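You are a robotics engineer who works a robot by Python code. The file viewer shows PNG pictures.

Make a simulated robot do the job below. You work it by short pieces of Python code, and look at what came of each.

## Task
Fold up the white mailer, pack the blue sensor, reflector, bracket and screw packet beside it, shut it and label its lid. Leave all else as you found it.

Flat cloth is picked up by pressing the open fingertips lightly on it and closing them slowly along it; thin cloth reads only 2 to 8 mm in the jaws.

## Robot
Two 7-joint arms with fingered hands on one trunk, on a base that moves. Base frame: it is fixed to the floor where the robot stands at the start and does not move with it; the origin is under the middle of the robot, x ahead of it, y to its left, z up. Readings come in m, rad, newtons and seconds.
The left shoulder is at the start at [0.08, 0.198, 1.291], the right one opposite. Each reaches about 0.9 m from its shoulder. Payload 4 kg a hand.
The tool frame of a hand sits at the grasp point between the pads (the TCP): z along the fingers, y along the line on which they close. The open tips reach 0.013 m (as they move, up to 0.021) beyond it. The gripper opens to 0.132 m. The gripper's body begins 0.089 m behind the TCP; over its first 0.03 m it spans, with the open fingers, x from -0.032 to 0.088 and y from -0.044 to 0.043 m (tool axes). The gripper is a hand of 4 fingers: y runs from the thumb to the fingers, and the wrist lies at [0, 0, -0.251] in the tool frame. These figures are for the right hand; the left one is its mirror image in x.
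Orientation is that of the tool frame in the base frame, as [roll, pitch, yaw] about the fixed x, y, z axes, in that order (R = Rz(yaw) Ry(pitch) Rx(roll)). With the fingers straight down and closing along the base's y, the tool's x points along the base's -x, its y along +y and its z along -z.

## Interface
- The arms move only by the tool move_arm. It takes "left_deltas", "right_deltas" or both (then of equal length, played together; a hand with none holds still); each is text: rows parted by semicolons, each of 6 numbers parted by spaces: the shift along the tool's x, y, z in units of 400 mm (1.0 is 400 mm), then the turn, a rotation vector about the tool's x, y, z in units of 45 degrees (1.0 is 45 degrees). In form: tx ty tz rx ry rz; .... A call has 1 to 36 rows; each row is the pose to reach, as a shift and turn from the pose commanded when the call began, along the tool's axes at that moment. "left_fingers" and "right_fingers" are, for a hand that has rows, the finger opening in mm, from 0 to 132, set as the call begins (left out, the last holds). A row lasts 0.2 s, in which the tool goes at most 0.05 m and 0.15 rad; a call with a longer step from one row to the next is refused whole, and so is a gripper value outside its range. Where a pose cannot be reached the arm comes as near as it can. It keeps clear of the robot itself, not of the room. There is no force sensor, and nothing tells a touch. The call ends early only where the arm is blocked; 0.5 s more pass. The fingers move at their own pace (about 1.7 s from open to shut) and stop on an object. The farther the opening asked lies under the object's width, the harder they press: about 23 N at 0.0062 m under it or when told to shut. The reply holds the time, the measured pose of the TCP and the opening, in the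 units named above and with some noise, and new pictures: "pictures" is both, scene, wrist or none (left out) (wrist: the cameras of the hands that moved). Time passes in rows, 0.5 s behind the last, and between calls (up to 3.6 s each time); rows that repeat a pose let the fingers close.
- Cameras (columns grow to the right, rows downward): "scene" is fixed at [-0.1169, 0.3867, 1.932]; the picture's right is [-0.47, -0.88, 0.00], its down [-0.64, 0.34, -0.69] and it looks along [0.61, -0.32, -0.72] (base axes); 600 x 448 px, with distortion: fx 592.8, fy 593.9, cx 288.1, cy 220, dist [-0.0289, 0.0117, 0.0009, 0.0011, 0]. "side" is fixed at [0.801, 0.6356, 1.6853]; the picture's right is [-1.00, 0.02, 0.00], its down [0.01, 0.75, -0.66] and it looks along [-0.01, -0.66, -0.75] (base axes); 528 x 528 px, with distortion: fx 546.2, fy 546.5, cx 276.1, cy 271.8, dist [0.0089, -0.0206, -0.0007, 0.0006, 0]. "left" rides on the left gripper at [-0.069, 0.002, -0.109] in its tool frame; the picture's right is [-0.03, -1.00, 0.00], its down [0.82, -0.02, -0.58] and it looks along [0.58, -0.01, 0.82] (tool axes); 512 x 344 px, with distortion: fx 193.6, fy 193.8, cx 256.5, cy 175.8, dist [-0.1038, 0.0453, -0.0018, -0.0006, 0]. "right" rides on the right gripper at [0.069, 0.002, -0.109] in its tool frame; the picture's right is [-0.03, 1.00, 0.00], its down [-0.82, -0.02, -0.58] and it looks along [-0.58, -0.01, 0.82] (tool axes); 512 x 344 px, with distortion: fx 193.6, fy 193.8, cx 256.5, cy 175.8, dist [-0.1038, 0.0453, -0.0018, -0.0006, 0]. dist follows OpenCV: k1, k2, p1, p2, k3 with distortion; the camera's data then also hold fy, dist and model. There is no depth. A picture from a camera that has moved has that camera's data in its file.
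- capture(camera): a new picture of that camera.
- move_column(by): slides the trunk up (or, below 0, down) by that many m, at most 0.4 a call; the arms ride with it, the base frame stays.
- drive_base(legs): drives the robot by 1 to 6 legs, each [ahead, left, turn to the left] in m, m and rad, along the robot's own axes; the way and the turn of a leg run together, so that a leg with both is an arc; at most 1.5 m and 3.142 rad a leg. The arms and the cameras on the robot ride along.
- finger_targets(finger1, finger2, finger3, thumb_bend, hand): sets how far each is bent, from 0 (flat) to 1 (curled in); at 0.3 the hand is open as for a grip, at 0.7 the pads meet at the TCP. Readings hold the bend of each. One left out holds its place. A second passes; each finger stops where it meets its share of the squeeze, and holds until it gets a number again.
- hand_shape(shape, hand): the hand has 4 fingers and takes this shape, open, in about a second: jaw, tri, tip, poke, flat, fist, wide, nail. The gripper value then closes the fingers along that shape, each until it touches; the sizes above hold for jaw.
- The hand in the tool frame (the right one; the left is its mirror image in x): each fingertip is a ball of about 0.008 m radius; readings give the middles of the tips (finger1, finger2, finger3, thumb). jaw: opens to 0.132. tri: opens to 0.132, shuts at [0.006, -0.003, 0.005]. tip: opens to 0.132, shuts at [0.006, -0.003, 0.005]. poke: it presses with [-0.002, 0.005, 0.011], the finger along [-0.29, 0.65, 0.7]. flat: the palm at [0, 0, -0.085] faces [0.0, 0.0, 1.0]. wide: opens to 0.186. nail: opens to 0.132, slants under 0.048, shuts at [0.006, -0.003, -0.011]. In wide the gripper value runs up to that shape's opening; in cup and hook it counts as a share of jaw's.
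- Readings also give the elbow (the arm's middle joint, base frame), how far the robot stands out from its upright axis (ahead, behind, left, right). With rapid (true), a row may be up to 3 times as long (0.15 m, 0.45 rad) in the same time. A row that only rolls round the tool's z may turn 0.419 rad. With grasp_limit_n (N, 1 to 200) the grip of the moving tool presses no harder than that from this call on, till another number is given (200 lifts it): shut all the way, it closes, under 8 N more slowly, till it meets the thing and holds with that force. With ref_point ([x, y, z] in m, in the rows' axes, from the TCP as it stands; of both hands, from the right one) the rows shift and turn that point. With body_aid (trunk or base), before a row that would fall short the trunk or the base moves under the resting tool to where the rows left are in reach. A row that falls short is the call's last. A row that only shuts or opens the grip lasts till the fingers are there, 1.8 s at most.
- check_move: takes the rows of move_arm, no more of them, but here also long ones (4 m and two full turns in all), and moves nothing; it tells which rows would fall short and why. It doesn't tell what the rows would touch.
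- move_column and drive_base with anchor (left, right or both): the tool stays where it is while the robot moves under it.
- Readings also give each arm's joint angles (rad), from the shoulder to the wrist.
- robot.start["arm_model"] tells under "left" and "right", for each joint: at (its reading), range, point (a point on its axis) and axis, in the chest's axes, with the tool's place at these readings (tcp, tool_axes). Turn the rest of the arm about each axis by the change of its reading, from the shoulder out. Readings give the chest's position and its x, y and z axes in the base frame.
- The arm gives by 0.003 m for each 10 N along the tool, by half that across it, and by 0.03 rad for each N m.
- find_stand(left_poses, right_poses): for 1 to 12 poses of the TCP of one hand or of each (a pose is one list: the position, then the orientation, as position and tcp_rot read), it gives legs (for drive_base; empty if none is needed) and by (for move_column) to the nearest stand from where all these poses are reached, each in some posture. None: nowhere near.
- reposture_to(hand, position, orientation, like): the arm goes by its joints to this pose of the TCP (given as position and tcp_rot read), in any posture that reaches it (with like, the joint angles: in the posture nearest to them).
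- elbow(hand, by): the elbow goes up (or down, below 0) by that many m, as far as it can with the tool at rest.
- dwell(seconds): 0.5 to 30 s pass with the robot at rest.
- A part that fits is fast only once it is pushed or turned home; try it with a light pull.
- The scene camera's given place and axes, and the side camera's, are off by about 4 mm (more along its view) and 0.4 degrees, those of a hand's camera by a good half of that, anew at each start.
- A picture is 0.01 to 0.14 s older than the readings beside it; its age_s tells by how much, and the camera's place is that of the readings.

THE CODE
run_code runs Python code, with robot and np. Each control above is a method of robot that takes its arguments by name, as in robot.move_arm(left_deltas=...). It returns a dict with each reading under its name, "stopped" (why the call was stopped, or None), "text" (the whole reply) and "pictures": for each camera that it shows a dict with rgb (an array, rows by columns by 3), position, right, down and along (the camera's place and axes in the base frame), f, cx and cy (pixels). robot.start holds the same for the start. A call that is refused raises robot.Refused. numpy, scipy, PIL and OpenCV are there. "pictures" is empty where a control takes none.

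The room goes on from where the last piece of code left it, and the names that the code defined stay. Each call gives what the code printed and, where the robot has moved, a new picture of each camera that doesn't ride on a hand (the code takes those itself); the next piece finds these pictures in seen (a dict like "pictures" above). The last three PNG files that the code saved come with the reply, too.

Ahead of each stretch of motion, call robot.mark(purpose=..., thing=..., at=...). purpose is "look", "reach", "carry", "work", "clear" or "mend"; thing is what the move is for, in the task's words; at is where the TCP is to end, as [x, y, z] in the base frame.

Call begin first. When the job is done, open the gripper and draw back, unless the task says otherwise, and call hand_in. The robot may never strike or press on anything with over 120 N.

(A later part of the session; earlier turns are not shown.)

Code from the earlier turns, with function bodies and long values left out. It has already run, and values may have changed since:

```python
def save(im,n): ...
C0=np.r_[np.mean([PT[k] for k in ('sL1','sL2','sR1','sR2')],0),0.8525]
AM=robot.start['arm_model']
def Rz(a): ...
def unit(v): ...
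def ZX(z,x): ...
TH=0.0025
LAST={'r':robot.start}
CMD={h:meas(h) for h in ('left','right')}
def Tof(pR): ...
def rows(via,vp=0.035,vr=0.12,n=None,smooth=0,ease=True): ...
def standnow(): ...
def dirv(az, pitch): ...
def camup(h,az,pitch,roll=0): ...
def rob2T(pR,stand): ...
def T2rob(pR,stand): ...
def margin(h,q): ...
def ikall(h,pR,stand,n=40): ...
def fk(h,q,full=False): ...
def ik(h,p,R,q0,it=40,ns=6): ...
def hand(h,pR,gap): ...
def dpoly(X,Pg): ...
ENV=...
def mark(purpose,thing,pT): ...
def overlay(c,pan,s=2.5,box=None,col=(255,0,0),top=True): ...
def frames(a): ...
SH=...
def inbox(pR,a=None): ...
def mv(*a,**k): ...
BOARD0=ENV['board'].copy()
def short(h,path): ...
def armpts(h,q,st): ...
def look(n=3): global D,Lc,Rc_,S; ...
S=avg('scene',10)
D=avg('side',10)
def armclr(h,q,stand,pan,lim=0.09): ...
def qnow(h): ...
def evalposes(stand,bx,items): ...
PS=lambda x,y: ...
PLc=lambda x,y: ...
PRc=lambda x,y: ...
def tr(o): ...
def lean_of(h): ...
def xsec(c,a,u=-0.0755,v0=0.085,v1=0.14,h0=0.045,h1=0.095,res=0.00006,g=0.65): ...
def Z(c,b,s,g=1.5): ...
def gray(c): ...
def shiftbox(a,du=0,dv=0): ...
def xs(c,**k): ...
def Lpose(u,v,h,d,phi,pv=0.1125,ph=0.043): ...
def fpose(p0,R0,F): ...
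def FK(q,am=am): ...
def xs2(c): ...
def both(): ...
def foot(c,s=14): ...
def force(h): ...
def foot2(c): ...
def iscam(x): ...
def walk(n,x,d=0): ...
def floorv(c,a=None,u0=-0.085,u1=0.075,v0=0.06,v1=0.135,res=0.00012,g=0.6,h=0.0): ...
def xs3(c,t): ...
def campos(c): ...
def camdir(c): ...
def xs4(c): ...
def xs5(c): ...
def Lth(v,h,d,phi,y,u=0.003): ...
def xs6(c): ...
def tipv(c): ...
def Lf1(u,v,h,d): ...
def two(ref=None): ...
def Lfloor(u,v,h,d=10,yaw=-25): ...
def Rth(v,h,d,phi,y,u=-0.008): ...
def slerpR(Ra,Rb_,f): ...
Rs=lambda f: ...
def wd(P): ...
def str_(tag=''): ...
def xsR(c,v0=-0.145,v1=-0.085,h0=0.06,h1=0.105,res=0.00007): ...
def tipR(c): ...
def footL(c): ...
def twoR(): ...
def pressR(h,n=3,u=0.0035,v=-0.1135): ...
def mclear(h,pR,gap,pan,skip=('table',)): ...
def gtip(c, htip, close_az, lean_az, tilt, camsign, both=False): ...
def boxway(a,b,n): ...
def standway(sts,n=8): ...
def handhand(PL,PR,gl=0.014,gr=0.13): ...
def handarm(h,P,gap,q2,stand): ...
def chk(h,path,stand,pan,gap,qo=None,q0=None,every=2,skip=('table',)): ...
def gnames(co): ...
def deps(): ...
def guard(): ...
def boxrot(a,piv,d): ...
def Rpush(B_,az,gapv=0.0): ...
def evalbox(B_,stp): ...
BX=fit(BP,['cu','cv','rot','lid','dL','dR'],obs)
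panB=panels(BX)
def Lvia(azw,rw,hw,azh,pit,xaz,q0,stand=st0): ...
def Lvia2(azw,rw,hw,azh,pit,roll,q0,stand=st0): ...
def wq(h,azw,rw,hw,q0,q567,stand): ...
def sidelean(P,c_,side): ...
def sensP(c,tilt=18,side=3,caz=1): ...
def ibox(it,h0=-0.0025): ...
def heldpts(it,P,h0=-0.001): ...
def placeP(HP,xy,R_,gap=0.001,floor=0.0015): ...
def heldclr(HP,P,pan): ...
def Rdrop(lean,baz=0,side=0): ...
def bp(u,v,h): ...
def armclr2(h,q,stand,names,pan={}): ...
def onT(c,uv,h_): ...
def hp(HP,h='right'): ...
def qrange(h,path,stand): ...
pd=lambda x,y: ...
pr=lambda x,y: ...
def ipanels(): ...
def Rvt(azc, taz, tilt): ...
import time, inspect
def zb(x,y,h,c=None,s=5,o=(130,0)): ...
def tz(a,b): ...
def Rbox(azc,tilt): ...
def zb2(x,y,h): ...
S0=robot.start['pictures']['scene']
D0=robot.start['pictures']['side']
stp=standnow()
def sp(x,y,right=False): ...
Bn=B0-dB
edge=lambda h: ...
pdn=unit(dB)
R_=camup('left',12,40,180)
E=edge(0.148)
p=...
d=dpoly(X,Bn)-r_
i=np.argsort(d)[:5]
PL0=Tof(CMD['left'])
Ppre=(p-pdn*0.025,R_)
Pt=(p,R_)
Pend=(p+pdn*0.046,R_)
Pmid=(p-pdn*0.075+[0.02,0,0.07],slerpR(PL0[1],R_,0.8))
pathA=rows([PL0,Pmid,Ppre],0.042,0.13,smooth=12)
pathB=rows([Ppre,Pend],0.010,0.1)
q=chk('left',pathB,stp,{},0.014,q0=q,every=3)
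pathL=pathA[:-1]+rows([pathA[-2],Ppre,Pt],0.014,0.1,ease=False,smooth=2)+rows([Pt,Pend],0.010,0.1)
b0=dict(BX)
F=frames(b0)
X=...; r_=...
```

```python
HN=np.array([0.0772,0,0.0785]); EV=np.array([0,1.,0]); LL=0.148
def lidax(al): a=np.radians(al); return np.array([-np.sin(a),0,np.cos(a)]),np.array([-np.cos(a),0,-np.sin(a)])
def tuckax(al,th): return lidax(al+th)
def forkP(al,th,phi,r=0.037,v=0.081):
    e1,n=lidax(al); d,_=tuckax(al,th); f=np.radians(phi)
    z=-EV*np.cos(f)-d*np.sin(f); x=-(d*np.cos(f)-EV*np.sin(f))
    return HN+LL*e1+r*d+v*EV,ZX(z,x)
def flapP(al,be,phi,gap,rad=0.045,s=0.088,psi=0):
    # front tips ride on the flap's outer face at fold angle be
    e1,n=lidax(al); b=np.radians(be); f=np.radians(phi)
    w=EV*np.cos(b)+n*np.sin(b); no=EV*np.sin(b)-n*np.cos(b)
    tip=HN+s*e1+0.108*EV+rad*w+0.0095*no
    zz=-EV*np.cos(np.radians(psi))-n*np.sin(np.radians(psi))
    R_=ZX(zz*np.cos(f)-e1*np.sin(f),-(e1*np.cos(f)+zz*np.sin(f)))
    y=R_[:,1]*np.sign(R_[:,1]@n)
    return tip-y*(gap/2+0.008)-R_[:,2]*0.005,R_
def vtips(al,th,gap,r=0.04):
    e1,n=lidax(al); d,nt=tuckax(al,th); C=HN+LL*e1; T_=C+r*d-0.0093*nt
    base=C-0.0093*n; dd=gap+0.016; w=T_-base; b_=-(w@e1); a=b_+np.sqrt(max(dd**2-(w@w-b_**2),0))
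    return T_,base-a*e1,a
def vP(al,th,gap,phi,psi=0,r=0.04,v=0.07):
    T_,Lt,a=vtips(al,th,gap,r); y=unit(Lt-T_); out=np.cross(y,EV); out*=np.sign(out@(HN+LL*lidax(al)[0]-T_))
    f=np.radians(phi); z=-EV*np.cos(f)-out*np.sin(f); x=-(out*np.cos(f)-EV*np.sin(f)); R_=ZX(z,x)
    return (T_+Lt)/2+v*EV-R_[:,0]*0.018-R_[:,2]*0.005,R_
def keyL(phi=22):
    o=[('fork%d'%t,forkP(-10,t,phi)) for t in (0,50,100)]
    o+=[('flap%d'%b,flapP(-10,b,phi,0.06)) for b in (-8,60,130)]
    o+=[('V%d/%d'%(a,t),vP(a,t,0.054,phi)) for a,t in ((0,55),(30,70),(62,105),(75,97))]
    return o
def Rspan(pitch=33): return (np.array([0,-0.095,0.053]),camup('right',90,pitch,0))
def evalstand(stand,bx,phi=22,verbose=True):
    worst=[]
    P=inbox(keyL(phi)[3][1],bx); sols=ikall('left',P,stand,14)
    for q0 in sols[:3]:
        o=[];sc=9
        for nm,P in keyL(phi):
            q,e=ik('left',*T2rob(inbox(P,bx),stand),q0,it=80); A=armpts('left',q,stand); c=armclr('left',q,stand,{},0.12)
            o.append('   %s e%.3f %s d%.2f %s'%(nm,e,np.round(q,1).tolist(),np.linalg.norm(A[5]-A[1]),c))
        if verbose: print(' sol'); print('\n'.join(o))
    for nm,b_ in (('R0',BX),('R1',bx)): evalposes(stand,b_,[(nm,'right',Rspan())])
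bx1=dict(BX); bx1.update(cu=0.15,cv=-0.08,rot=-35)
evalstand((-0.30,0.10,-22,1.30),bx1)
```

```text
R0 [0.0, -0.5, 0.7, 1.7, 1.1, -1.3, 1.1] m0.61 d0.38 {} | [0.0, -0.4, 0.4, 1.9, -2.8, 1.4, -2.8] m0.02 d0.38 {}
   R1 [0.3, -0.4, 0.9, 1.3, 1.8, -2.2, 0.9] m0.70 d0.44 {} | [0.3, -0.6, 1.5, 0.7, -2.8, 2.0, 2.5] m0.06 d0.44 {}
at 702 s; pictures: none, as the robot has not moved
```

```python
for phi in (15,25):
    print(phi,[(nm,np.round(P[0]-0.251*P[1][:,2],3).tolist()) for nm,P in keyL(phi)])
def shoulders(st):
    Rb=Rz(st[2]); return [np.array([st[0],st[1],0])+Rb@np.array([0.08,s*0.198,0])+[0,0,st[3]-C0[2]] for s in (1,-1)]
print(shoulders(stp), armpts('left',qnow('left'),stp)[1], LAST['r']['stands out'])
def segd(a,b,Pg): return dpoly(np.array([a+(b-a)*t for t in np.linspace(0,1,15)]),Pg).min()
res=[]
WL=np.array([P[0]-0.251*P[1][:,2] for nm,P in keyL(22)]); WR=Rspan()[0]-0.251*Rspan()[1][:,2]
def wT(w,bx): return w@Rz(bx['rot']).T+[bx['cu'],bx['cv'],0]
wr0=wT(WR,BX); print('wr0',wr0)
for cu in (0.08,0.11,0.14,0.17):
  for cv in (-0.12,-0.09,-0.06):
    for rot in (-40,-30,-20,-10):
      bx=dict(cu=cu,cv=cv,rot=rot); wl=wT(WL,bx); wr=wT(WR,bx)
      cb=dpoly(wl,ENV['board']).min()
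      corners=wT(np.array([[a*0.0775,b*0.1175,0] for a in(-1,1) for b in (-1,1)]),bx)
      if wr[1]<-0.36 or corners[:,1].min()<-0.235 or cb<0.085: continue
      best=None
      for su in (-0.34,-0.30,-0.26,-0.22):
        for sv in (0.06,0.10,0.14):
          for hd in (-40,-30,-20,-10):
            st=(su,sv,hd,1.28); sl,sr=shoulders(st)
            dl=np.linalg.norm(wl-sl,axis=1); dr=[np.linalg.norm(w-sr) for w in (wr,wr0)]
            m=min(0.635-dl.max(),min(dr)-0.33)
            if best is None or m>best[0]: best=(m,st,dl.max(),dr)
      res.append((best[0],cu,cv,rot,round(cb,3),best[1],round(best[2],3),np.round(best[3],3).tolist()))
for x in sorted(res,reverse=True)[:25]: print(np.round(x[0],3),x[1:])
```

```text
15 [('fork0', [0.121, 0.323, 0.325]), ('fork50', [0.037, 0.323, 0.302]), ('fork100', [0.001, 0.323, 0.224]), ('flap-8', [0.157, 0.399, 0.221]), ('flap60', [0.108, 0.386, 0.23]), ('flap130', [0.101, 0.334, 0.231]), ('V0/55', [0.139, 0.313, 0.271]), ('V30/70', [0.025, 0.313, 0.274]), ('V62/105', [-0.064, 0.313, 0.201]), ('V75/97', [-0.093, 0.313, 0.168])]
25 [('fork0', [0.128, 0.308, 0.365]), ('fork50', [0.011, 0.308, 0.334]), ('fork100', [-0.04, 0.308, 0.224]), ('flap-8', [0.164, 0.383, 0.262]), ('flap60', [0.115, 0.371, 0.271]), ('flap130', [0.109, 0.318, 0.272]), ('V0/55', [0.174, 0.294, 0.293]), ('V30/70', [0.04, 0.294, 0.312]), ('V62/105', [-0.077, 0.294, 0.24]), ('V75/97', [-0.114, 0.294, 0.203])]
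[array([-0.0635,  0.3878,  0.4957]), array([-0.0638, -0.0082,  0.4957])] [-0.0654  0.3885  0.4958] [0.451, 0.275, 0.59, 0.35]
wr0 [-0.0483 -0.2207  0.1897]
at 702 s; pictures: none, as the robot has not moved
```

```python
def keyL(phi=22,phv=70):
    o=[('fork%d'%t,forkP(-10,t,phi)) for t in (0,50,100)]
    o+=[('flap%d'%b,flapP(al,b,phi,0.06)) for al,b in ((-10,-8),(0,60),(-10,130))]
    o+=[('V%d/%d'%(a,t),vP(a,t,0.054,pv)) for a,t,pv in ((0,55,phi+8),(30,70,(phi+phv)/2),(62,105,phv),(75,97,phv))]
    return o
res=[]
WL=np.array([P[0]-0.251*P[1][:,2] for nm,P in keyL(22)]); print(np.round(WL,3))
LEG=np.array([-0.06,-0.185])
for cu in (0.04,0.07,0.10,0.13,0.16):
  for cv in (-0.12,-0.10,-0.08,-0.05):
    for rot in (-68,-60,-50,-40,-30):
      bx=dict(cu=cu,cv=cv,rot=rot); wl=wT(WL,bx); wr=wT(WR,bx)
      cb=dpoly(wl,ENV['board']).min()
      corners=wT(np.array([[a*0.0775,b*0.1175,0] for a in(-1,1) for b in (-1,1)]),bx)
      if wr[1]<-0.35 or corners[:,1].min()<-0.232 or corners[:,0].min()<-0.11 or cb<0.11 or wl[:,0].max()>0.50: continue
      best=None
      for su in (-0.34,-0.30,-0.26,-0.22,-0.18,-0.14):
        for sv in (0.06,0.10,0.14,0.19):
          if np.linalg.norm(LEG-[su,sv])<0.36: continue
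          for hd in (-50,-40,-30,-20,-10):
            st=(su,sv,hd,1.30); sl,sr=shoulders(st)
            dl=np.linalg.norm(wl-sl,axis=1); dr=[np.linalg.norm(w-sr) for w in (wr,wr0)]
            m=min(0.635-dl.max(),min(dr)-0.33,dl.min()-0.33)
            if best is None or m>best[0]: best=(m,st,dl.max(),dr,dl.min())
      res.append((best[0],cu,cv,rot,round(cb,3),best[1],round(best[2],3),round(best[4],3),np.round(best[3],3).tolist()))
for x in sorted(res,reverse=True)[:25]: print(np.round(x[0],3),x[1:])
evalposes(stp,BX,[('R0 here','right',Rspan())])
```

```text
[[ 0.126  0.314  0.353]
 [ 0.019  0.314  0.325]
 [-0.028  0.314  0.224]
 [ 0.162  0.389  0.25 ]
 [ 0.081  0.376  0.262]
 [ 0.107  0.324  0.26 ]
 [ 0.19   0.283  0.303]
 [ 0.066  0.235  0.379]
 [-0.114  0.141  0.357]
 [-0.177  0.141  0.308]]
-0.033 (0.04, -0.08, -50, np.float64(0.119), (-0.22, 0.19, -10, 1.3), np.float64(0.668), np.float64(0.3), [0.365, 0.351])
-0.034 (0.04, -0.1, -60, np.float64(0.188), (-0.14, 0.19, -10, 1.3), np.float64(0.669), np.float64(0.301), [0.371, 0.331])
-0.034 (0.07, -0.08, -50, np.float64(0.128), (-0.18, 0.19, -10, 1.3), np.float64(0.659), np.float64(0.296), [0.365, 0.339])
-0.041 (0.04, -0.1, -68, np.float64(0.21), (-0.14, 0.19, -20, 1.3), np.float64(0.674), np.float64(0.289), [0.339, 0.335])
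-0.043 (0.04, -0.05, -68, np.float64(0.18), (-0.34, 0.06, -40, 1.3), np.float64(0.678), np.float64(0.291), [0.306, 0.448])
-0.044 (0.07, -0.08, -60, np.float64(0.18), (-0.14, 0.19, -10, 1.3), np.float64(0.679), np.float64(0.297), [0.349, 0.331])
-0.045 (0.04, -0.08, -60, np.float64(0.169), (-0.14, 0.19, -10, 1.3), np.float64(0.657), np.float64(0.285), [0.359, 0.331])
-0.047 (0.07, -0.1, -60, np.float64(0.198), (-0.14, 0.19, -20, 1.3), np.float64(0.655), np.float64(0.283), [0.351, 0.335])
-0.047 (0.07, -0.08, -68, np.float64(0.179), (-0.14, 0.19, -20, 1.3), np.float64(0.682), np.float64(0.286), [0.32, 0.335])
-0.047 (0.07, -0.05, -68, np.float64(0.159), (-0.34, 0.06, -50, 1.3), np.float64(0.682), np.float64(0.307), [0.345, 0.478])
-0.048 (0.07, -0.05, -60, np.float64(0.154), (-0.34, 0.06, -50, 1.3), np.float64(0.666), np.float64(0.282), [0.364, 0.478])
-0.05 (0.04, -0.08, -68, np.float64(0.197), (-0.34, 0.1, -50, 1.3), np.float64(0.678), np.float64(0.28), [0.341, 0.487])
-0.05 (0.04, -0.05, -60, np.float64(0.141), (-0.18, 0.19, -10, 1.3), np.float64(0.67), np.float64(0.28), [0.329, 0.339])
-0.052 (0.07, -0.1, -68, np.float64(0.193), (-0.22, 0.19, -40, 1.3), np.float64(0.684), np.float64(0.278), [0.335, 0.407])
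   R0 here [1.5, -0.7, 0.7, 1.7, 1.9, -2.4, 0.8] m0.38 d0.37 {}
at 702 s; pictures: none, as the robot has not moved
```

```python
def keyL(phi=25):
    o=[('fork%d'%t,forkP(-10,t,phi)) for t in (0,50,100)]
    o+=[('flap%d'%b,flapP(al,b,ph,0.06)) for al,b,ph in ((-10,-8,45),(0,60,35),(-10,130,phi))]
    return o
res=[]
WL=np.array([P[0]-0.251*P[1][:,2] for nm,P in keyL(25)]); print(np.round(WL,3))
for cu in (0.04,0.07,0.10,0.13,0.16):
  for cv in (-0.12,-0.10,-0.08,-0.05):
    for rot in (-68,-60,-50,-40,-30):
      bx=dict(cu=cu,cv=cv,rot=rot); wl=wT(WL,bx); wr=wT(WR,bx)
      cb=dpoly(wl,ENV['board']).min()
      corners=wT(np.array([[a*0.0775,b*0.1175,0] for a in(-1,1) for b in (-1,1)]),bx)
      if wr[1]<-0.35 or corners[:,1].min()<-0.232 or corners[:,0].min()<-0.11 or cb<0.11 or wl[:,0].max()>0.50: continue
      best=None
      for su in (-0.34,-0.30,-0.26,-0.22,-0.18,-0.14):
        for sv in (0.06,0.10,0.14,0.19):
          if np.linalg.norm(LEG-[su,sv])<0.36: continue
          for hd in (-50,-40,-30,-20,-10):
            st=(su,sv,hd,1.33); sl,sr=shoulders(st)
            dl=np.linalg.norm(wl-sl,axis=1); dr=[np.linalg.norm(w-sr) for w in (wr,wr0)]
            m=min(0.635-dl.max(),min(dr)-0.33,dl.min()-0.33)
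            if best is None or m>best[0]: best=(m,st,dl.max(),dr,dl.min())
      res.append((best[0],cu,cv,rot,round(float(cb),3),best[1],round(float(best[2]),3),round(float(best[4]),3),np.round(best[3],3).tolist()))
for x in sorted(res,reverse=True)[:20]: print(np.round(x[0],3),x[1:])
```

```text
[[ 0.128  0.308  0.365]
 [ 0.011  0.308  0.334]
 [-0.04   0.308  0.224]
 [ 0.177  0.332  0.334]
 [ 0.081  0.348  0.313]
 [ 0.109  0.318  0.272]]
0.079 (0.07, -0.08, -50, 0.118, (-0.26, 0.14, -50, 1.33), 0.556, 0.409, [0.416, 0.458])
0.076 (0.13, -0.08, -50, 0.146, (-0.18, 0.19, -50, 1.33), 0.559, 0.406, [0.437, 0.431])
0.072 (0.1, -0.08, -50, 0.131, (-0.18, 0.19, -40, 1.33), 0.563, 0.406, [0.406, 0.406])
0.072 (0.13, -0.05, -50, 0.125, (-0.22, 0.14, -50, 1.33), 0.563, 0.421, [0.411, 0.432])
0.071 (0.04, -0.08, -50, 0.111, (-0.3, 0.1, -50, 1.33), 0.551, 0.41, [0.401, 0.473])
0.064 (0.04, -0.1, -60, 0.177, (-0.22, 0.19, -50, 1.33), 0.571, 0.417, [0.396, 0.454])
0.063 (0.07, -0.1, -60, 0.187, (-0.18, 0.19, -50, 1.33), 0.563, 0.409, [0.393, 0.431])
0.061 (0.1, -0.1, -60, 0.2, (-0.14, 0.19, -50, 1.33), 0.556, 0.401, [0.391, 0.411])
0.059 (0.1, -0.08, -60, 0.182, (-0.18, 0.19, -50, 1.33), 0.575, 0.424, [0.389, 0.431])
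0.053 (0.04, -0.08, -60, 0.158, (-0.22, 0.19, -50, 1.33), 0.559, 0.407, [0.383, 0.454])
0.053 (0.07, -0.08, -60, 0.169, (-0.22, 0.19, -50, 1.33), 0.582, 0.432, [0.392, 0.454])
0.048 (0.04, -0.05, -60, 0.13, (-0.26, 0.19, -50, 1.33), 0.575, 0.428, [0.378, 0.479])
0.045 (0.07, -0.05, -60, 0.142, (-0.22, 0.19, -50, 1.33), 0.566, 0.419, [0.375, 0.454])
0.044 (0.1, -0.05, -60, 0.158, (-0.22, 0.19, -50, 1.33), 0.591, 0.445, [0.386, 0.454])
0.036 (0.07, -0.1, -68, 0.229, (-0.18, 0.19, -50, 1.33), 0.595, 0.444, [0.366, 0.431])
0.034 (0.1, -0.1, -68, 0.242, (-0.14, 0.19, -50, 1.33), 0.588, 0.436, [0.364, 0.411])
0.033 (0.04, -0.1, -68, 0.219, (-0.22, 0.19, -50, 1.33), 0.602, 0.451, [0.368, 0.454])
0.031 (0.1, -0.08, -68, 0.225, (-0.18, 0.19, -50, 1.33), 0.604, 0.457, [0.361, 0.431])
0.027 (0.04, -0.08, -68, 0.2, (-0.22, 0.19, -50, 1.33), 0.589, 0.441, [0.357, 0.454])
0.025 (0.07, -0.08, -68, 0.211, (-0.18, 0.19, -50, 1.33), 0.582, 0.433, [0.355, 0.431])
at 702 s; pictures: none, as the robot has not moved
```

```python
def keyV(pv):
    return [('V%d/%d'%(a,t),vP(a,t,0.054,p_)) for a,t,p_ in ((0,55,pv[0]),(30,70,pv[1]),(62,105,pv[2]),(75,97,pv[2]))]
def evalstand(stand,bx,pv=(25,35,45)):
    K_=keyL(25)+keyV(pv)
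    sols=ikall('left',inbox(K_[0][1],bx),stand,20)
    for q0 in sols[:2]:
        o=[];q=q0
        for nm,P in K_:
            q,e=ik('left',*T2rob(inbox(P,bx),stand),q,it=100,ns=20); A=armpts('left',q,stand); c=armclr('left',q,stand,{},0.12)
            o.append('   %s e%.3f %s d%.2f %s'%(nm,e,np.round(q,1).tolist(),np.linalg.norm(A[5]-A[1]),c))
        print(' sol'); print('\n'.join(o))
    for nm,b_ in (('R0',BX),('R1',bx)): evalposes(stand,b_,[(nm,'right',Rspan())])
for st,(cu,cv,rot) in [((-0.22,0.15,-38,1.33),(0.12,-0.085,-50)),((-0.24,0.10,-35,1.35),(0.13,-0.09,-52))]:
    bx1=dict(BX); bx1.update(cu=cu,cv=cv,rot=rot); print(st,cu,cv,rot); evalstand(st,bx1)
```

```text
(-0.22, 0.15, -38, 1.33) 0.12 -0.085 -50
 sol
   fork0 e0.000 [0.2, 0.4, 1.3, 0.1, 2.4, -2.8, 1.4] d0.54 {}
   fork50 e0.000 [0.3, -0.1, 1.1, 1.1, 2.3, -2.4, 0.5] d0.45 {'board': 0.101}
   fork100 e0.000 [0.4, -0.2, 0.7, 1.3, 2.3, -2.1, -0.6] d0.46 {'board': 0.067}
   flap-8 e0.000 [0.2, 0.7, 0.7, 0.2, 1.9, -2.7, 1.0] d0.60 {'bwall': 0.098}
   flap60 e0.000 [0.3, 0.2, 1.3, 0.2, 2.1, -2.7, 0.9] d0.53 {'board': 0.116}
   flap130 e0.000 [0.2, 0.3, 1.1, 0.2, 2.3, -2.7, 1.1] d0.56 {}
   V0/55 e0.059 [0.1, 0.4, 1.1, 0.1, 2.5, -2.8, 2.1] d0.57 {}
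   V30/70 e0.039 [0.2, -0.1, 1.6, 0.1, 2.2, -2.8, 1.4] d0.49 {}
   V62/105 e0.000 [0.3, -0.7, 1.2, 1.5, 2.0, -2.6, 0.8] d0.34 {'board': 0.118}
   V75/97 e0.000 [0.4, -0.7, 0.8, 1.8, 1.9, -2.4, 0.4] d0.33 {'board': 0.089}
   R0 [-0.0, -0.5, 0.7, 1.6, 1.3, -1.4, 0.9] m0.61 d0.41 {}
   R1 [0.3, -0.6, 0.8, 1.5, 1.7, -2.1, 0.8] m0.57 d0.40 {} | [0.3, -0.7, 1.1, 1.3, -2.8, 2.1, 2.5] m0.03 d0.40 {}
(-0.24, 0.1, -35, 1.35) 0.13 -0.09 -52
   R0 [-0.2, -0.2, -0.0, 2.0, 1.1, -1.3, 1.0] m0.43 d0.41 {} | [-0.2, -0.8, 1.1, 1.3, -2.6, 1.1, -3.0] m0.02 d0.41 {}
   R1 [0.2, -0.6, 0.5, 1.7, 1.6, -1.8, 0.8] m0.59 d0.40 {}
at 702 s; pictures: none, as the robot has not moved
```

```python
def flapQ(al,be,phi,gap,rad=0.045,s=0.095,lean=0):
    # left hand, camera outboard; its inboard front tip rides on the flap's outer face
    e1,n=lidax(al); b=np.radians(be); f=np.radians(phi)
    w=EV*np.cos(b)+n*np.sin(b); no=EV*np.sin(b)-n*np.cos(b)
    tip=HN+s*e1+0.108*EV+rad*w+0.0095*no
    e1h,nh=lidax(al+lean)
    R_=ZX(-EV*np.cos(f)-e1h*np.sin(f),(e1h*np.cos(f)-EV*np.sin(f)))
    y=R_[:,1]*np.sign(R_[:,1]@n)
    return tip-y*(gap/2+0.008)-R_[:,2]*0.005-R_[:,0]*0.018,R_
def edgeP(al,th,mis=0,r=0.058,v=0.02):
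    e1,n=lidax(al); d,_=tuckax(al,th); dh,_=tuckax(al,th+mis)
    R_=ZX(-dh,-EV); return HN+LL*e1+r*d+v*EV-R_[:,2]*0.005,R_
def pegP(al,th,gap=0.06,r=0.045,v=0.02,lean=15):
    e1,n=lidax(al); d,nt=tuckax(al,th); T_=HN+LL*e1+r*d-0.0093*nt+v*EV
    R_=ZX(dirv(0,90-lean),-EV); y=R_[:,1]*np.sign(R_[0,1])
    return T_+y*(gap/2+0.008)-R_[:,2]*0.005,R_
def keyL():
    o=[('flap%d'%b,flapQ(al,b,ph,0.06,rad=rd,lean=ln)) for al,b,ph,rd,ln in ((-10,-8,65,0.04,10),(0,60,55,0.045,0),(-10,125,48,0.04,10))]
    o+=[('edge%d/%d'%(a,t),edgeP(a,t,m)) for a,t,m in ((-10,0,20),(-10,100,-20),(45,50,-22))]
    o+=[('peg%d/%d'%(a,t),pegP(a,t)) for a,t in ((25,53),(62,105))]
    return o
print([(nm,np.round(P[0]-0.251*P[1][:,2],3).tolist()) for nm,P in keyL()])
def score(stand,bx,verbose=False,pr=33):
    q=np.array([0.2,0.3,1.2,0.5,1.8,-2.5,-1.5]); o=[]; sc=9
    for nm,P in keyL():
        q,e=ik('left',*T2rob(inbox(P,bx),stand),q,it=70,ns=15); A=armpts('left',q,stand); c=armclr('left',q,stand,{},0.13); d=np.linalg.norm(A[5]-A[1])
        m=min([margin('left',q)[[0,1,4,5,6]].min()*0.25,0.635-d,d-0.33]+[v_-0.08 for v_ in c.values()])-(1 if e>0.002 else 0); sc=min(sc,m)
        o.append('   %s e%.3f %s d%.2f %s'%(nm,e,np.round(q,1).tolist(),d,c))
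    q=np.array([0,-0.5,0.7,1.6,1.3,-1.4,0.9])
    for nm,b_ in (('R0',BX),('R1',bx)):
        q,e=ik('right',*T2rob(inbox(Rspan(pr),b_),stand),q,it=70,ns=15); A=armpts('right',q,stand); c=armclr('right',q,stand,{},0.13); d=np.linalg.norm(A[5]-A[1])
        m=min([margin('right',q)[[0,1,4,5,6]].min()*0.25,0.635-d,d-0.33]+[v_-0.08 for v_ in c.values()])-(1 if e>0.002 else 0); sc=min(sc,m)
        o.append('   %s e%.3f %s d%.2f %s'%(nm,e,np.round(q,1).tolist(),d,c))
    if verbose: print('\n'.join(o))
    return sc
t0=time.time()
bx1=dict(BX); bx1.update(cu=0.13,cv=-0.085,rot=-52)
print(score((-0.20,0.17,-30,1.35),bx1,True),time.time()-t0)
```

```text
[('flap-8', [0.146, 0.271, 0.394]), ('flap60', [0.081, 0.3, 0.373]), ('flap125', [0.094, 0.278, 0.357]), ('edge-10/0', [0.069, 0.02, 0.533]), ('edge-10/100', [-0.196, 0.02, 0.312]), ('edge45/50', [-0.33, 0.02, 0.253]), ('peg25/53', [-0.057, 0.02, 0.488]), ('peg62/105', [-0.102, 0.02, 0.363])]
   flap-8 e0.000 [-0.1, 0.6, 0.6, 0.6, 1.5, -2.5, -2.3] d0.58 {}
   flap60 e0.000 [-0.0, 0.3, 1.1, 0.5, 1.7, -2.6, -2.2] d0.54 {}
   flap125 e0.000 [-0.1, 0.3, 1.0, 0.5, 1.8, -2.6, -2.2] d0.55 {}
   edge-10/0 e0.000 [-0.6, 0.3, 1.4, 0.5, 1.1, -2.6, -1.9] d0.48 {}
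   edge-10/100 e0.000 [-0.8, -0.6, 0.6, 2.1, -0.2, -1.1, -2.4] d0.29 {}
   edge45/50 e0.000 [-1.3, -0.9, 0.4, 2.3, -0.8, -1.2, -1.7] d0.27 {}
   peg25/53 e0.000 [-0.6, -0.4, 1.6, 1.1, 1.1, -2.8, -1.7] d0.36 {}
   peg62/105 e0.000 [-0.7, -0.5, 1.1, 1.6, 0.9, -2.4, -2.0] d0.34 {}
   R0 e0.000 [0.3, -0.6, 0.6, 1.7, 1.4, -1.5, 0.8] d0.40 {}
   R1 e0.000 [0.6, -0.6, 0.7, 1.6, 1.8, -2.2, 0.8] d0.40 {}
-0.05849598218890312 0.22425293922424316
at 702 s; pictures: none, as the robot has not moved
```

```python
def keyL():
    o=[('flap%d'%b,flapQ(al,b,ph,0.06,rad=rd,lean=ln)) for al,b,ph,rd,ln in ((-10,-8,65,0.04,10),(0,60,55,0.045,0),(-10,125,48,0.04,10))]
    o+=[('edge%d/%d'%(a,t),edgeP(a,t,m,v=0.0)) for a,t,m in ((-10,0,20),(-10,100,-22),(30,55,-25))]
    o+=[('peg%d/%d'%(a,t),pegP(a,t,v=0.0,lean=l)) for a,t,l in ((18,53,15),(62,105,18))]
    return o
res=[];t0=time.time()
r2=np.random.default_rng(1)
for i in range(420):
    bx=dict(BX); bx.update(cu=r2.uniform(0.08,0.2),cv=r2.uniform(-0.11,-0.04),rot=r2.uniform(-65,-30))
    corners=wT(np.array([[a*0.0775,b*0.1175,0] for a in(-1,1) for b in (-1,1)]),bx)
    if corners[:,1].min()<-0.235 or wT(WR,bx)[1]<-0.35: continue
    st=(r2.uniform(-0.32,-0.14),r2.uniform(0.10,0.2),r2.uniform(-40,-10),r2.uniform(1.33,1.45))
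    if np.linalg.norm(LEG-st[:2])<0.37: continue
    res.append((score(st,bx),np.round(st,3).tolist(),np.round([bx['cu'],bx['cv'],bx['rot']],3).tolist()))
    if time.time()-t0>50: break
for x in sorted(res,reverse=True)[:12]: print(round(x[0],3),x[1:])
print(len(res))
```

```text
0.016 ([-0.211, 0.188, -13.064, 1.449], [0.085, -0.074, -44.936])
0.014 ([-0.183, 0.171, -18.304, 1.427], [0.112, -0.06, -31.252])
0.014 ([-0.188, 0.176, -25.575, 1.414], [0.087, -0.086, -36.816])
0.013 ([-0.193, 0.186, -35.609, 1.433], [0.114, -0.094, -37.992])
0.011 ([-0.183, 0.171, -13.449, 1.421], [0.081, -0.074, -39.579])
0.008 ([-0.206, 0.198, -18.038, 1.43], [0.124, -0.049, -32.981])
0.007 ([-0.177, 0.167, -14.649, 1.443], [0.134, -0.043, -31.605])
0.004 ([-0.17, 0.195, -27.961, 1.429], [0.092, -0.073, -44.271])
0.003 ([-0.21, 0.192, -22.695, 1.429], [0.198, -0.081, -30.219])
-0.002 ([-0.227, 0.159, -12.768, 1.411], [0.15, -0.093, -36.898])
-0.006 ([-0.24, 0.165, -11.676, 1.431], [0.096, -0.058, -41.304])
-0.007 ([-0.153, 0.181, -27.036, 1.422], [0.15, -0.055, -31.532])
222
at 702 s; pictures: none, as the robot has not moved
```

```python
from scipy.optimize import minimize
def fobj(x):
    bx=dict(BX); bx.update(cu=x[4],cv=x[5],rot=x[6]*300); st=(x[0],x[1],x[2]*300,x[3])
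    corners=wT(np.array([[a*0.0775,b*0.1175,0] for a in(-1,1) for b in (-1,1)]),bx)
    pen=max(0,-0.23-corners[:,1].min())+max(0,-0.34-wT(WR,bx)[1])+max(0,0.375-np.linalg.norm(LEG-st[:2]))+max(0,-0.10-corners[:,0].min())
    return -score(st,bx)+3*pen
x0=np.array([-0.195,0.185,-22/300,1.44,0.10,-0.075,-39/300])
t0=time.time()
s_=minimize(fobj,x0,method='Nelder-Mead',options=dict(maxfev=220,initial_simplex=np.vstack([x0,x0+np.eye(7)*0.02])))
x=s_.x; print(np.round(x*[1,1,300,1,1,1,300],3),-s_.fun,time.time()-t0)
bx1=dict(BX); bx1.update(cu=x[4],cv=x[5],rot=x[6]*300); score((x[0],x[1],x[2]*300,x[3]),bx1,True)
```

```text
[ -0.219   0.173 -20.6     1.512   0.067  -0.065 -34.465] 0.07819270803339551 31.836461067199707
   flap-8 e0.000 [-0.2, 0.3, 0.5, 0.9, 1.1, -2.1, -2.4] d0.56 {}
   flap60 e0.000 [-0.1, -0.0, 0.6, 1.1, 1.4, -2.2, -2.4] d0.51 {}
   flap125 e0.000 [-0.2, 0.1, 0.5, 1.1, 1.4, -2.1, -2.4] d0.53 {}
   edge-10/0 e0.000 [-0.8, 0.2, 0.8, 1.1, 0.8, -2.4, -1.7] d0.49 {}
   edge-10/100 e0.000 [-1.3, -0.3, 0.3, 1.6, -0.7, -1.3, -1.5] d0.44 {}
   edge30/55 e0.000 [-1.6, -0.5, 0.4, 1.7, -0.5, -1.7, -1.3] d0.41 {}
   peg18/53 e0.000 [-0.9, -0.2, 0.9, 1.4, 0.7, -2.4, -1.6] d0.42 {}
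   peg62/105 e0.000 [-1.1, -0.3, 0.5, 1.5, 0.4, -1.9, -1.7] d0.45 {}
   R0 e0.000 [0.5, -0.4, 0.3, 1.2, 1.5, -1.3, 0.2] d0.53 {}
   R1 e0.000 [0.8, -0.2, 0.4, 1.0, 1.6, -2.3, 0.2] d0.56 {}
at 702 s; pictures: none, as the robot has not moved
```

```python
def fobj2(y):
    return fobj(np.r_[stp[0],stp[1],stp[2]/300,y])
best=[]
for y0 in ([1.5,0.10,-0.07,-40/300],[1.5,0.15,-0.07,-30/300]):
    y0=np.array(y0); s_=minimize(fobj2,y0,method='Nelder-Mead',options=dict(maxfev=120,initial_simplex=np.vstack([y0,y0+np.eye(4)*0.02])))
    y=s_.x; print(np.round(y*[1,1,1,300],3),-s_.fun)
    bx1=dict(BX); bx1.update(cu=y[1],cv=y[2],rot=y[3]*300); score((stp[0],stp[1],stp[2],y[0]),bx1,True)
print(AM['right']['range'])
```

```text
[  1.49    0.11   -0.062 -35.99 ] 0.031
   flap-8 e0.000 [-0.6, 0.6, 0.3, 0.7, 1.1, -2.0, -2.5] d0.60 {}
   flap60 e0.000 [-0.5, 0.3, 0.5, 1.0, 1.3, -2.1, -2.4] d0.56 {'board': 0.111}
   flap125 e0.000 [-0.6, 0.3, 0.4, 0.9, 1.4, -2.0, -2.5] d0.57 {'board': 0.114}
   edge-10/0 e0.000 [-1.1, 0.5, 0.6, 0.9, 0.8, -2.3, -1.8] d0.55 {}
   edge-10/100 e0.000 [-1.5, -0.2, 0.3, 1.6, -0.7, -1.2, -1.7] d0.46 {}
   edge30/55 e0.000 [-1.7, -0.4, 0.4, 1.7, -0.5, -1.5, -1.5] d0.42 {}
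   peg18/53 e0.000 [-1.2, 0.1, 0.8, 1.2, 0.7, -2.3, -1.7] d0.47 {}
   peg62/105 e0.000 [-1.4, -0.1, 0.5, 1.3, 0.4, -1.9, -1.8] d0.48 {}
   R0 e0.000 [1.5, -0.5, 0.4, 1.4, 1.6, -2.0, 0.2] d0.50 {}
   R1 e0.000 [1.6, -0.4, 0.9, 0.7, 1.6, -2.6, 0.1] d0.54 {}
[  1.518   0.124  -0.065 -29.635] 0.033
   flap-8 e0.000 [-0.6, 0.5, 0.3, 0.7, 1.0, -1.9, -2.5] d0.60 {}
   flap60 e0.000 [-0.5, 0.2, 0.4, 1.0, 1.3, -2.0, -2.4] d0.55 {'board': 0.113}
   flap125 e0.000 [-0.6, 0.3, 0.3, 0.9, 1.3, -1.9, -2.5] d0.57 {'board': 0.114}
   edge-10/0 e0.000 [-1.1, 0.5, 0.5, 0.9, 0.7, -2.2, -1.8] d0.56 {}
   edge-10/100 e0.000 [-1.5, -0.1, 0.3, 1.4, -0.7, -1.2, -1.5] d0.50 {}
   edge30/55 e0.000 [-1.7, -0.3, 0.4, 1.5, -0.5, -1.6, -1.4] d0.46 {}
   peg18/53 e0.000 [-1.2, 0.1, 0.7, 1.2, 0.6, -2.2, -1.7] d0.49 {}
   peg62/105 e0.000 [-1.3, -0.0, 0.5, 1.2, 0.3, -1.8, -1.8] d0.51 {}
   R0 e0.000 [1.5, -0.4, 0.3, 1.3, 1.6, -1.9, 0.1] d0.52 {}
   R1 e0.000 [1.5, -0.2, 0.5, 0.8, 1.6, -2.6, 0.1] d0.58 {'wall': 0.12}
[[-1.8675, 1.8675], [-1.15192, 2.16421], [-0.45379, 1.65806], [0.03491, 2.56563], [-2.86234, 2.86234], [-2.86234, 2.86234], [-3.00197, 3.00197]]
at 702 s; pictures: none, as the robot has not moved
```

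```python
stp=standnow(); print(stp)
stC=(-0.228,0.17,-20.0,1.50)
bx1=dict(BX); bx1.update(cu=0.08,cv=-0.068,rot=-36); print(score(stC,bx1,True))
PL0=Tof(CMD['left']); PL1=(PL0[0]+[-0.005,0.03,0.015],PL0[1]); PL2=(PL0[0]+[0.03,0.075,0.12],camup('left',22,32,180))
pathL=rows([PL0,PL1,PL2],0.04,0.12,smooth=4)
qL=chk('left',pathL,stp,{},0.014,every=1); print(short('left',pathL))
qR=qnow('right')
for st in standway([stp,stp[:3]+(1.50,),stC],5):
    PLw=rob2T(fk('left',qL),st); PRw=rob2T(fk('right',qR),st)
    print(np.round(st,2),'L',np.round(PLw[0],2),mclear('left',PLw,0.014,panB),armclr('left',qL,st,panB,0.12),'R',np.round(PRw[0],2),mclear('right',PRw,0.064,panB),armclr('right',qR,st,panB,0.12))
```

```text
(np.float64(-0.14403312619061165), np.float64(0.189831732074888), np.float64(-0.043989595287919854), np.float64(1.3481))
   flap-8 e0.000 [-0.2, 0.4, 0.4, 0.9, 1.1, -2.1, -2.5] d0.58 {}
   flap60 e0.000 [-0.1, 0.1, 0.5, 1.1, 1.4, -2.2, -2.4] d0.53 {}
   flap125 e0.000 [-0.2, 0.2, 0.4, 1.0, 1.5, -2.1, -2.4] d0.55 {}
   edge-10/0 e0.000 [-0.8, 0.2, 0.8, 1.0, 0.8, -2.4, -1.8] d0.50 {}
   edge-10/100 e0.000 [-1.2, -0.3, 0.3, 1.7, -0.7, -1.2, -1.6] d0.43 {}
   edge30/55 e0.000 [-1.5, -0.5, 0.4, 1.8, -0.5, -1.6, -1.4] d0.39 {}
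   peg18/53 e0.000 [-0.9, -0.1, 0.9, 1.4, 0.7, -2.4, -1.7] d0.43 {}
   peg62/105 e0.000 [-1.0, -0.3, 0.6, 1.5, 0.4, -1.9, -1.8] d0.44 {}
   R0 e0.000 [0.5, -0.4, 0.4, 1.3, 1.4, -1.3, 0.3] d0.52 {}
   R1 e0.000 [0.8, -0.2, 0.4, 1.1, 1.6, -2.2, 0.2] d0.55 {}
0.05890473005638419
0 [0.14  0.742 0.127] e0.000 [1.5, -0.5, 0.9, 1.5, 1.5, -2.0, -2.0] d0.38 (0.02, 'board/fing') {} 
1 [0.144 0.764 0.151] e0.000 [1.5, -0.4, 0.9, 1.5, 1.5, -2.0, -2.0] d0.38 (0.041, 'board/fing') {} 
2 [0.154 0.777 0.182] e0.000 [1.5, -0.4, 0.9, 1.6, 1.5, -2.0, -1.9] d0.37 (0.05, 'board/fing') {} 
3 [0.164 0.79  0.212] e0.000 [1.5, -0.4, 0.9, 1.6, 1.5, -1.9, -1.8] d0.36 (0.059, 'board/fing') {} 
4 [0.17  0.798 0.23 ] e0.000 [1.5, -0.3, 0.9, 1.6, 1.5, -1.9, -1.8] d0.36 (0.065, 'board/fing') {} 
5 [0.173 0.802 0.239] e0.000 [1.4, -0.3, 0.9, 1.6, 1.4, -1.9, -1.7] d0.36 (0.067, 'board/fing') {} 
every row is in reach
[-0.14  0.19 -0.04  1.35] L [0.17 0.8  0.24] (0.067, 'board/fing') {} R [ 0.26 -0.08  0.13] (0.045, 'F/tip') {}
[-0.14  0.19 -0.04  1.39] L [0.17 0.8  0.28] (0.076, 'board/fing') {} R [ 0.26 -0.08  0.17] (0.055, 'lid/fing') {}
[-0.14  0.19 -0.04  1.42] L [0.17 0.8  0.32] (0.092, 'board/fing') {} R [ 0.26 -0.08  0.21] (0.061, 'lid/fing') {}
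[-0.14  0.19 -0.04  1.46] L [0.17 0.8  0.35] (0.115, 'board/fing') {} R [ 0.26 -0.08  0.25] (0.067, 'tuck/fing') {}
[-0.14  0.19 -0.04  1.5 ] L [0.17 0.8  0.39] (0.144, 'board/fing') {} R [ 0.26 -0.08  0.29] (0.074, 'tuck/fing') {}
[-0.14  0.19 -0.04  1.5 ] L [0.17 0.8  0.39] (0.144, 'board/fing') {} R [ 0.26 -0.08  0.29] (0.074, 'tuck/fing') {}
[-0.17  0.18 -5.03  1.5 ] L [0.2  0.77 0.39] (0.125, 'board/dist') {} R [ 0.21 -0.12  0.29] (0.054, 'tuck/fing') {}
[ -0.19   0.18 -10.02   1.5 ] L [0.23 0.73 0.39] (0.115, 'board/tip') {} R [ 0.16 -0.16  0.29] (0.038, 'tuck/fing') {}
[ -0.21   0.17 -15.01   1.5 ] L [0.26 0.68 0.39] (0.12, 'board/tip') {} R [ 0.11 -0.19  0.29] (0.043, 'tuck/tip') {}
[ -0.23   0.17 -20.     1.5 ] L [0.28 0.64 0.39] (0.118, 'board/cam') {} R [ 0.06 -0.22  0.29] (0.095, 'dR/tip') {}
at 702 s; pictures: scene, side
```

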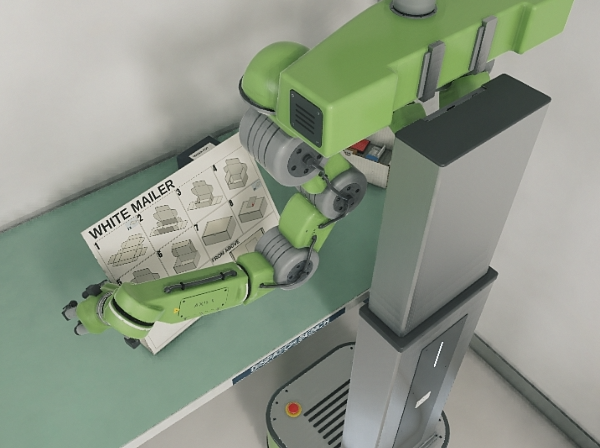

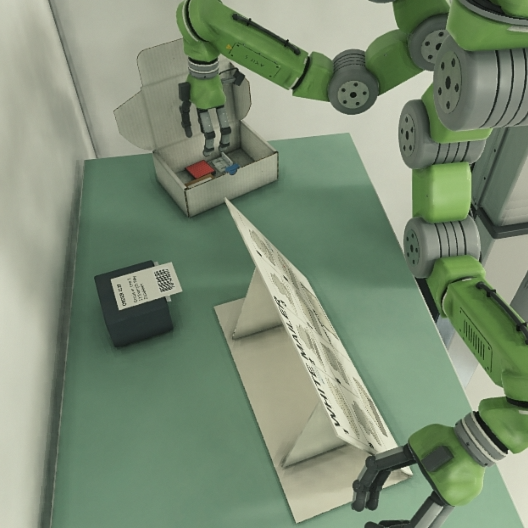

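```python
print([ (k,v) for k,v in LAST['r'].items() if 'col' in k.lower() or 'trunk' in k.lower()])
PR0=Tof(CMD['right']); PR1=(PR0[0]+[0.004,0.03,0.0],PR0[1])
pathR=rows([PR0,PR1],n=len(pathL))
chk('right',pathR,stp,panB,0.064,every=5); print(short('right',pathR))
mark('clear','instruction board',PL2[0])
r=mv(L=pathL,R=pathR)
```

```text
[('trunk travel left (down, up)', [-0.762, 0.078])]
0 [ 0.259 -0.08   0.135] e0.000 [0.3, -0.7, 1.5, 1.3, 1.2, -2.7, -1.1] d0.33 (0.046, 'F/tip') {} 
5 [ 0.262 -0.054  0.135] e0.000 [0.2, -0.7, 1.5, 1.3, 1.2, -2.7, -1.0] d0.33 (0.041, 'F/tip') {} 
every row is in reach
TEXT ["left joints allow a turn about the tool's z of: [1.047, -5.236]", "right joints allow a turn about the tool's z of: [0.0, -2.094]", "stopped in row 3 (right hand): the arm was blocked (arm near the robot's body); the commanded pose is now the measured one"]
STOPPED stopped in row 3 (right hand): the arm was blocked (arm near the robot's body); the commanded pose is now the measured one
left T [0.142  0.738  0.1277] err mm [ -30.9  -63.5 -111.4] deg [ -2.3   7.8 -10. ] open 0.0133 q [1.515, -0.555, 0.984, 1.499, 1.475, -1.963, -2.058]
right T [ 0.2577 -0.0806  0.1352] err mm [ -4.5 -27.1   0.2] deg [ 0.3 -0.1 -0. ] open 0.0634 q [0.264, -0.731, 1.464, 1.339, 1.18, -2.663, -1.065]
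Traceback (most recent call last):
  File "code575", line 6, in <module>
    r=mv(L=pathL,R=pathR)
  File "code44", line 6, in mv
    if r['stopped']: raise Stop(r['stopped'])
                     ^^^^^^^^^^^^^^^^^^^^^^^^
Stop: stopped in row 3 (right hand): the arm was blocked (arm near the robot's body); the commanded pose is now the measured one
at 702 s; pictures: scene, side
```

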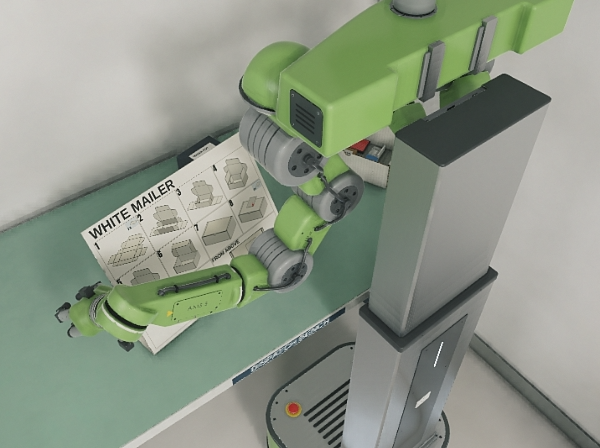

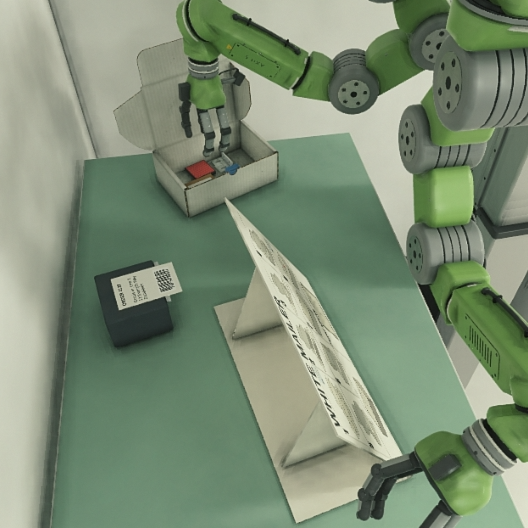

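```python
def robpts(h,q): return fk(h,q,True)[2]
for h in ('right','left'): print(h,np.round(qnow(h),2),np.round(robpts(h,qnow(h)),3).tolist())
for q in ([0.3,-0.705,1.48,1.306,1.29,-2.78,-1.27],[0.271,-0.749,1.487,1.318,1.148,-2.625,-1.105],[0.22,-0.76,1.47,1.36,1.2,-2.7,-1.0]):
    print(np.round(robpts('right',np.array(q))[1:6],3).tolist())
print(LAST['r']['text'])
```

```text
right [ 0.26 -0.73  1.46  1.34  1.18 -2.66 -1.06] [[0.078, -0.196, 0.1], [0.078, -0.196, 0.0], [-0.03, -0.167, -0.125], [0.105, -0.204, -0.225], [0.204, -0.231, -0.21], [0.379, -0.278, -0.11], [0.385, -0.275, -0.179]]
left [ 1.52 -0.56  0.98  1.5   1.48 -1.96 -2.06] [[0.078, 0.199, 0.1], [0.078, 0.199, 0.0], [0.073, 0.11, -0.143], [0.079, 0.213, -0.28], [0.085, 0.316, -0.28], [0.096, 0.511, -0.208], [0.148, 0.522, -0.253]]
[[0.078, -0.196, 0.0], [-0.026, -0.164, -0.128], [0.111, -0.207, -0.222], [0.209, -0.237, -0.206], [0.382, -0.291, -0.104]]
[[0.078, -0.196, 0.0], [-0.032, -0.166, -0.123], [0.103, -0.203, -0.223], [0.202, -0.231, -0.209], [0.379, -0.28, -0.112]]
[[0.078, -0.196, 0.0], [-0.035, -0.171, -0.122], [0.099, -0.201, -0.225], [0.199, -0.224, -0.21], [0.377, -0.263, -0.11]]
clock: 702.4
left_position: [0.6718, 0.4306, 0.9802]
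left_tcp_rot: [-3.141, -0.871, 0.394]
left_opening: 0.0133
left_shape: jaw
left_bend: [0.66, 0.66, 0.65, 0.66]
left_fingertips: [[-0.0186, 0.0152, 0.005], [0.0184, 0.0145, 0.0047], [0.0182, -0.0147, 0.0046], [-0.0182, -0.0147, 0.0063]]
left_joint angles: [1.515, -0.555, 0.984, 1.499, 1.475, -1.963, -2.058]
left_elbow: [0.5308, 0.0621, 1.0682]
right_position: [0.9367, -0.3526, 0.9877]
right_tcp_rot: [3.138, 0.091, -2.581]
right_opening: 0.0634
right_shape: jaw
right_bend: [0.51, 0.51, 0.51, 0.51]
right_fingertips: [[0.0181, 0.0398, 0.0048], [-0.0181, 0.0399, 0.0047], [-0.0182, -0.0401, 0.0045], [0.0185, -0.04, 0.0057]]
right_joint angles: [0.264, -0.731, 1.464, 1.339, 1.18, -2.663, -1.065]
right_elbow: [0.6313, -0.3451, 1.1236]
left joints allow a turn about the tool's z of: [1.047, -5.236]
right joints allow a turn about the tool's z of: [0.0, -2.094]
trunk travel left (down, up): [-0.758, 0.082]
robot x, y, heading: [0.4935, -0.1581, 0.185]
stands out: [0.451, 0.275, 0.603, 0.348]
chest position: [0.4919, -0.1629, 1.3486]
chest axes: [[0.9829, 0.1842, -0.0007], [-0.1842, 0.9829, 0.0002], [0.0008, 0.0, 1.0]]
stopped in row 3 (right hand): the arm was blocked (arm near the robot's body); the commanded pose is now the measured one
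at 702 s; pictures: none, as the robot has not moved
```

```python
def colclr(h,q):
    A=robpts(h,q); P=np.vstack([A[i]+(A[i+1]-A[i])*t for i in range(2,6) for t in np.linspace(0,1,4)])
    return float(np.hypot(np.maximum(P[:,0]+0.07,0),np.maximum(np.abs(P[:,1])-0.09,0)).min())
print(colclr('right',qnow('right')),colclr('left',qnow('left')))
def marg(h,q,e,stand):
    A=armpts(h,q,stand); c=armclr(h,q,stand,{},0.13); d=np.linalg.norm(A[5]-A[1]); cc=colclr(h,q)
    m=min([margin(h,q)[[0,1,4,5,6]].min()*0.2,0.64-d,d-0.29,cc-0.09]+[v_-0.08 for v_ in c.values()])-(1 if e>0.002 else 0)
    return m,'e%.3f %s d%.2f col%.2f %s'%(e,np.round(q,1).tolist(),d,cc,c)
def score(stand,bx,verbose=False,pr=33):
    q=np.array([0.2,0.3,1.2,0.5,1.8,-2.5,-1.5]); o=[]; sc=9
    for nm,P in keyL():
        q,e=ik('left',*T2rob(inbox(P,bx),stand),q,it=70,ns=15); m,t=marg('left',q,e,stand); sc=min(sc,m); o.append('   %s %.3f %s'%(nm,m,t))
    q=np.array([0,-0.5,0.7,1.6,1.3,-1.4,0.9])
    for nm,b_ in (('R0',BX),('R1',bx)):
        q,e=ik('right',*T2rob(inbox(Rspan(pr),b_),stand),q,it=70,ns=15); m,t=marg('right',q,e,stand); sc=min(sc,m); o.append('   %s %.3f %s'%(nm,m,t))
    if verbose: print('\n'.join(o))
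    return sc
def fobj3(y): return fobj(np.r_[y[:3],1.41,y[3:]])
for y0 in ([-0.22,0.17,-22/300,0.09,-0.07,-37/300],):
    y0=np.array(y0); s_=minimize(fobj3,y0,method='Nelder-Mead',options=dict(maxfev=260,initial_simplex=np.vstack([y0,y0+np.eye(6)*0.02])))
    y=s_.x; print(np.round(y*[1,1,300,1,1,300],3),-s_.fun)
    bx1=dict(BX); bx1.update(cu=y[3],cv=y[4],rot=y[5]*300); score((y[0],y[1],y[2]*300,1.41),bx1,True)
```

```text
0.08702627431364321 0.14474221188146252
[ -0.245   0.219 -31.019   0.028  -0.056 -29.19 ] 0.044
   flap-8 0.083 e0.000 [-0.0, -0.1, 1.0, 1.1, 1.4, -2.4, -2.0] d0.47 col0.17 {}
   flap60 0.045 e0.000 [0.0, -0.4, 1.0, 1.3, 1.6, -2.4, -2.0] d0.41 col0.14 {'board': 0.125}
   flap125 0.048 e0.000 [-0.0, -0.3, 0.9, 1.3, 1.6, -2.3, -2.0] d0.43 col0.15 {'board': 0.128}
   edge-10/0 0.050 e0.000 [-0.7, 0.1, 1.3, 0.7, 1.0, -2.6, -1.4] d0.47 col0.19 {}
   edge-10/100 0.086 e0.000 [-1.2, -0.4, 0.7, 1.6, -0.6, -1.7, -1.5] d0.40 col0.18 {}
   edge30/55 0.066 e0.000 [-1.5, -0.5, 0.7, 1.7, -0.3, -2.2, -1.2] d0.37 col0.16 {}
   peg18/53 0.044 e0.000 [-0.8, -0.3, 1.4, 1.0, 0.9, -2.6, -1.3] d0.40 col0.18 {}
   peg62/105 0.093 e0.000 [-1.0, -0.4, 0.9, 1.4, 0.5, -2.3, -1.4] d0.40 col0.18 {}
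   R0 0.049 e0.000 [0.2, -0.3, 0.5, 1.3, 1.4, -1.4, 0.6] d0.49 col0.14 {}
   R1 0.044 e0.000 [0.6, -0.3, 0.8, 0.9, 1.9, -2.6, 0.6] d0.52 col0.14 {'wall': 0.124}
at 702 s; pictures: none, as the robot has not moved
```

```python
out=[]
for cu,cv,rot in ((0.08,-0.068,-34),(0.11,-0.07,-34)):
    bx1=dict(BX); bx1.update(cu=cu,cv=cv,rot=rot)
    for su in (-0.25,-0.22,-0.19):
        for sv in (0.16,0.19,0.22):
            for hd in (-22,-30):
                out.append((round(score((su,sv,hd,1.41),bx1),3),su,sv,hd,cu,cv,rot))
for o in sorted(out,reverse=True)[:8]: print(o)
o=sorted(out,reverse=True)[0]; bx1=dict(BX); bx1.update(cu=o[4],cv=o[5],rot=o[6]); score((o[1],o[2],o[3],1.41),bx1,True)
print(np.round(wT(np.array([[a*0.0775,b*0.1175,0] for a in(-1,1) for b in (-1,1)]),bx1),3))
```

```text
(0.035, -0.25, 0.19, -30, 0.08, -0.068, -34)
(0.03, -0.22, 0.19, -30, 0.08, -0.068, -34)
(0.028, -0.25, 0.22, -22, 0.08, -0.068, -34)
(0.028, -0.25, 0.22, -30, 0.08, -0.068, -34)
(0.026, -0.25, 0.19, -22, 0.08, -0.068, -34)
(0.026, -0.25, 0.19, -30, 0.11, -0.07, -34)
(np.float64(0.025), -0.22, 0.16, -30, 0.08, -0.068, -34)
(0.025, -0.25, 0.19, -22, 0.11, -0.07, -34)
   flap-8 0.090 e0.000 [0.0, 0.2, 0.8, 0.9, 1.4, -2.4, -2.2] d0.53 col0.22 {}
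   flap60 0.035 e0.000 [0.1, -0.1, 1.0, 1.0, 1.6, -2.5, -2.1] d0.48 col0.17 {'board': 0.115}
   flap125 0.041 e0.000 [0.0, -0.0, 0.8, 1.0, 1.6, -2.4, -2.1] d0.49 col0.18 {'board': 0.121}
   edge-10/0 0.056 e0.000 [-0.6, 0.2, 1.2, 0.7, 1.0, -2.6, -1.6] d0.48 col0.20 {}
   edge-10/100 0.080 e0.000 [-1.0, -0.5, 0.6, 1.8, -0.6, -1.4, -1.8] d0.37 col0.18 {}
   edge30/55 0.038 e0.000 [-1.3, -0.6, 0.6, 1.9, -0.4, -1.8, -1.5] d0.33 col0.17 {}
   peg18/53 0.051 e0.000 [-0.7, -0.3, 1.4, 1.1, 0.9, -2.6, -1.5] d0.40 col0.18 {}
   peg62/105 0.094 e0.000 [-0.8, -0.4, 0.9, 1.5, 0.5, -2.2, -1.7] d0.39 col0.18 {}
   R0 0.043 e0.000 [0.2, -0.3, 0.5, 1.4, 1.3, -1.4, 0.6] d0.48 col0.13 {}
   R1 0.046 e0.000 [0.5, -0.2, 0.6, 1.1, 1.8, -2.4, 0.6] d0.51 col0.14 {'wall': 0.126}
[[-0.05  -0.122  0.   ]
 [ 0.081  0.073  0.   ]
 [ 0.079 -0.209  0.   ]
 [ 0.21  -0.014  0.   ]]
at 702 s; pictures: none, as the robot has not moved
```

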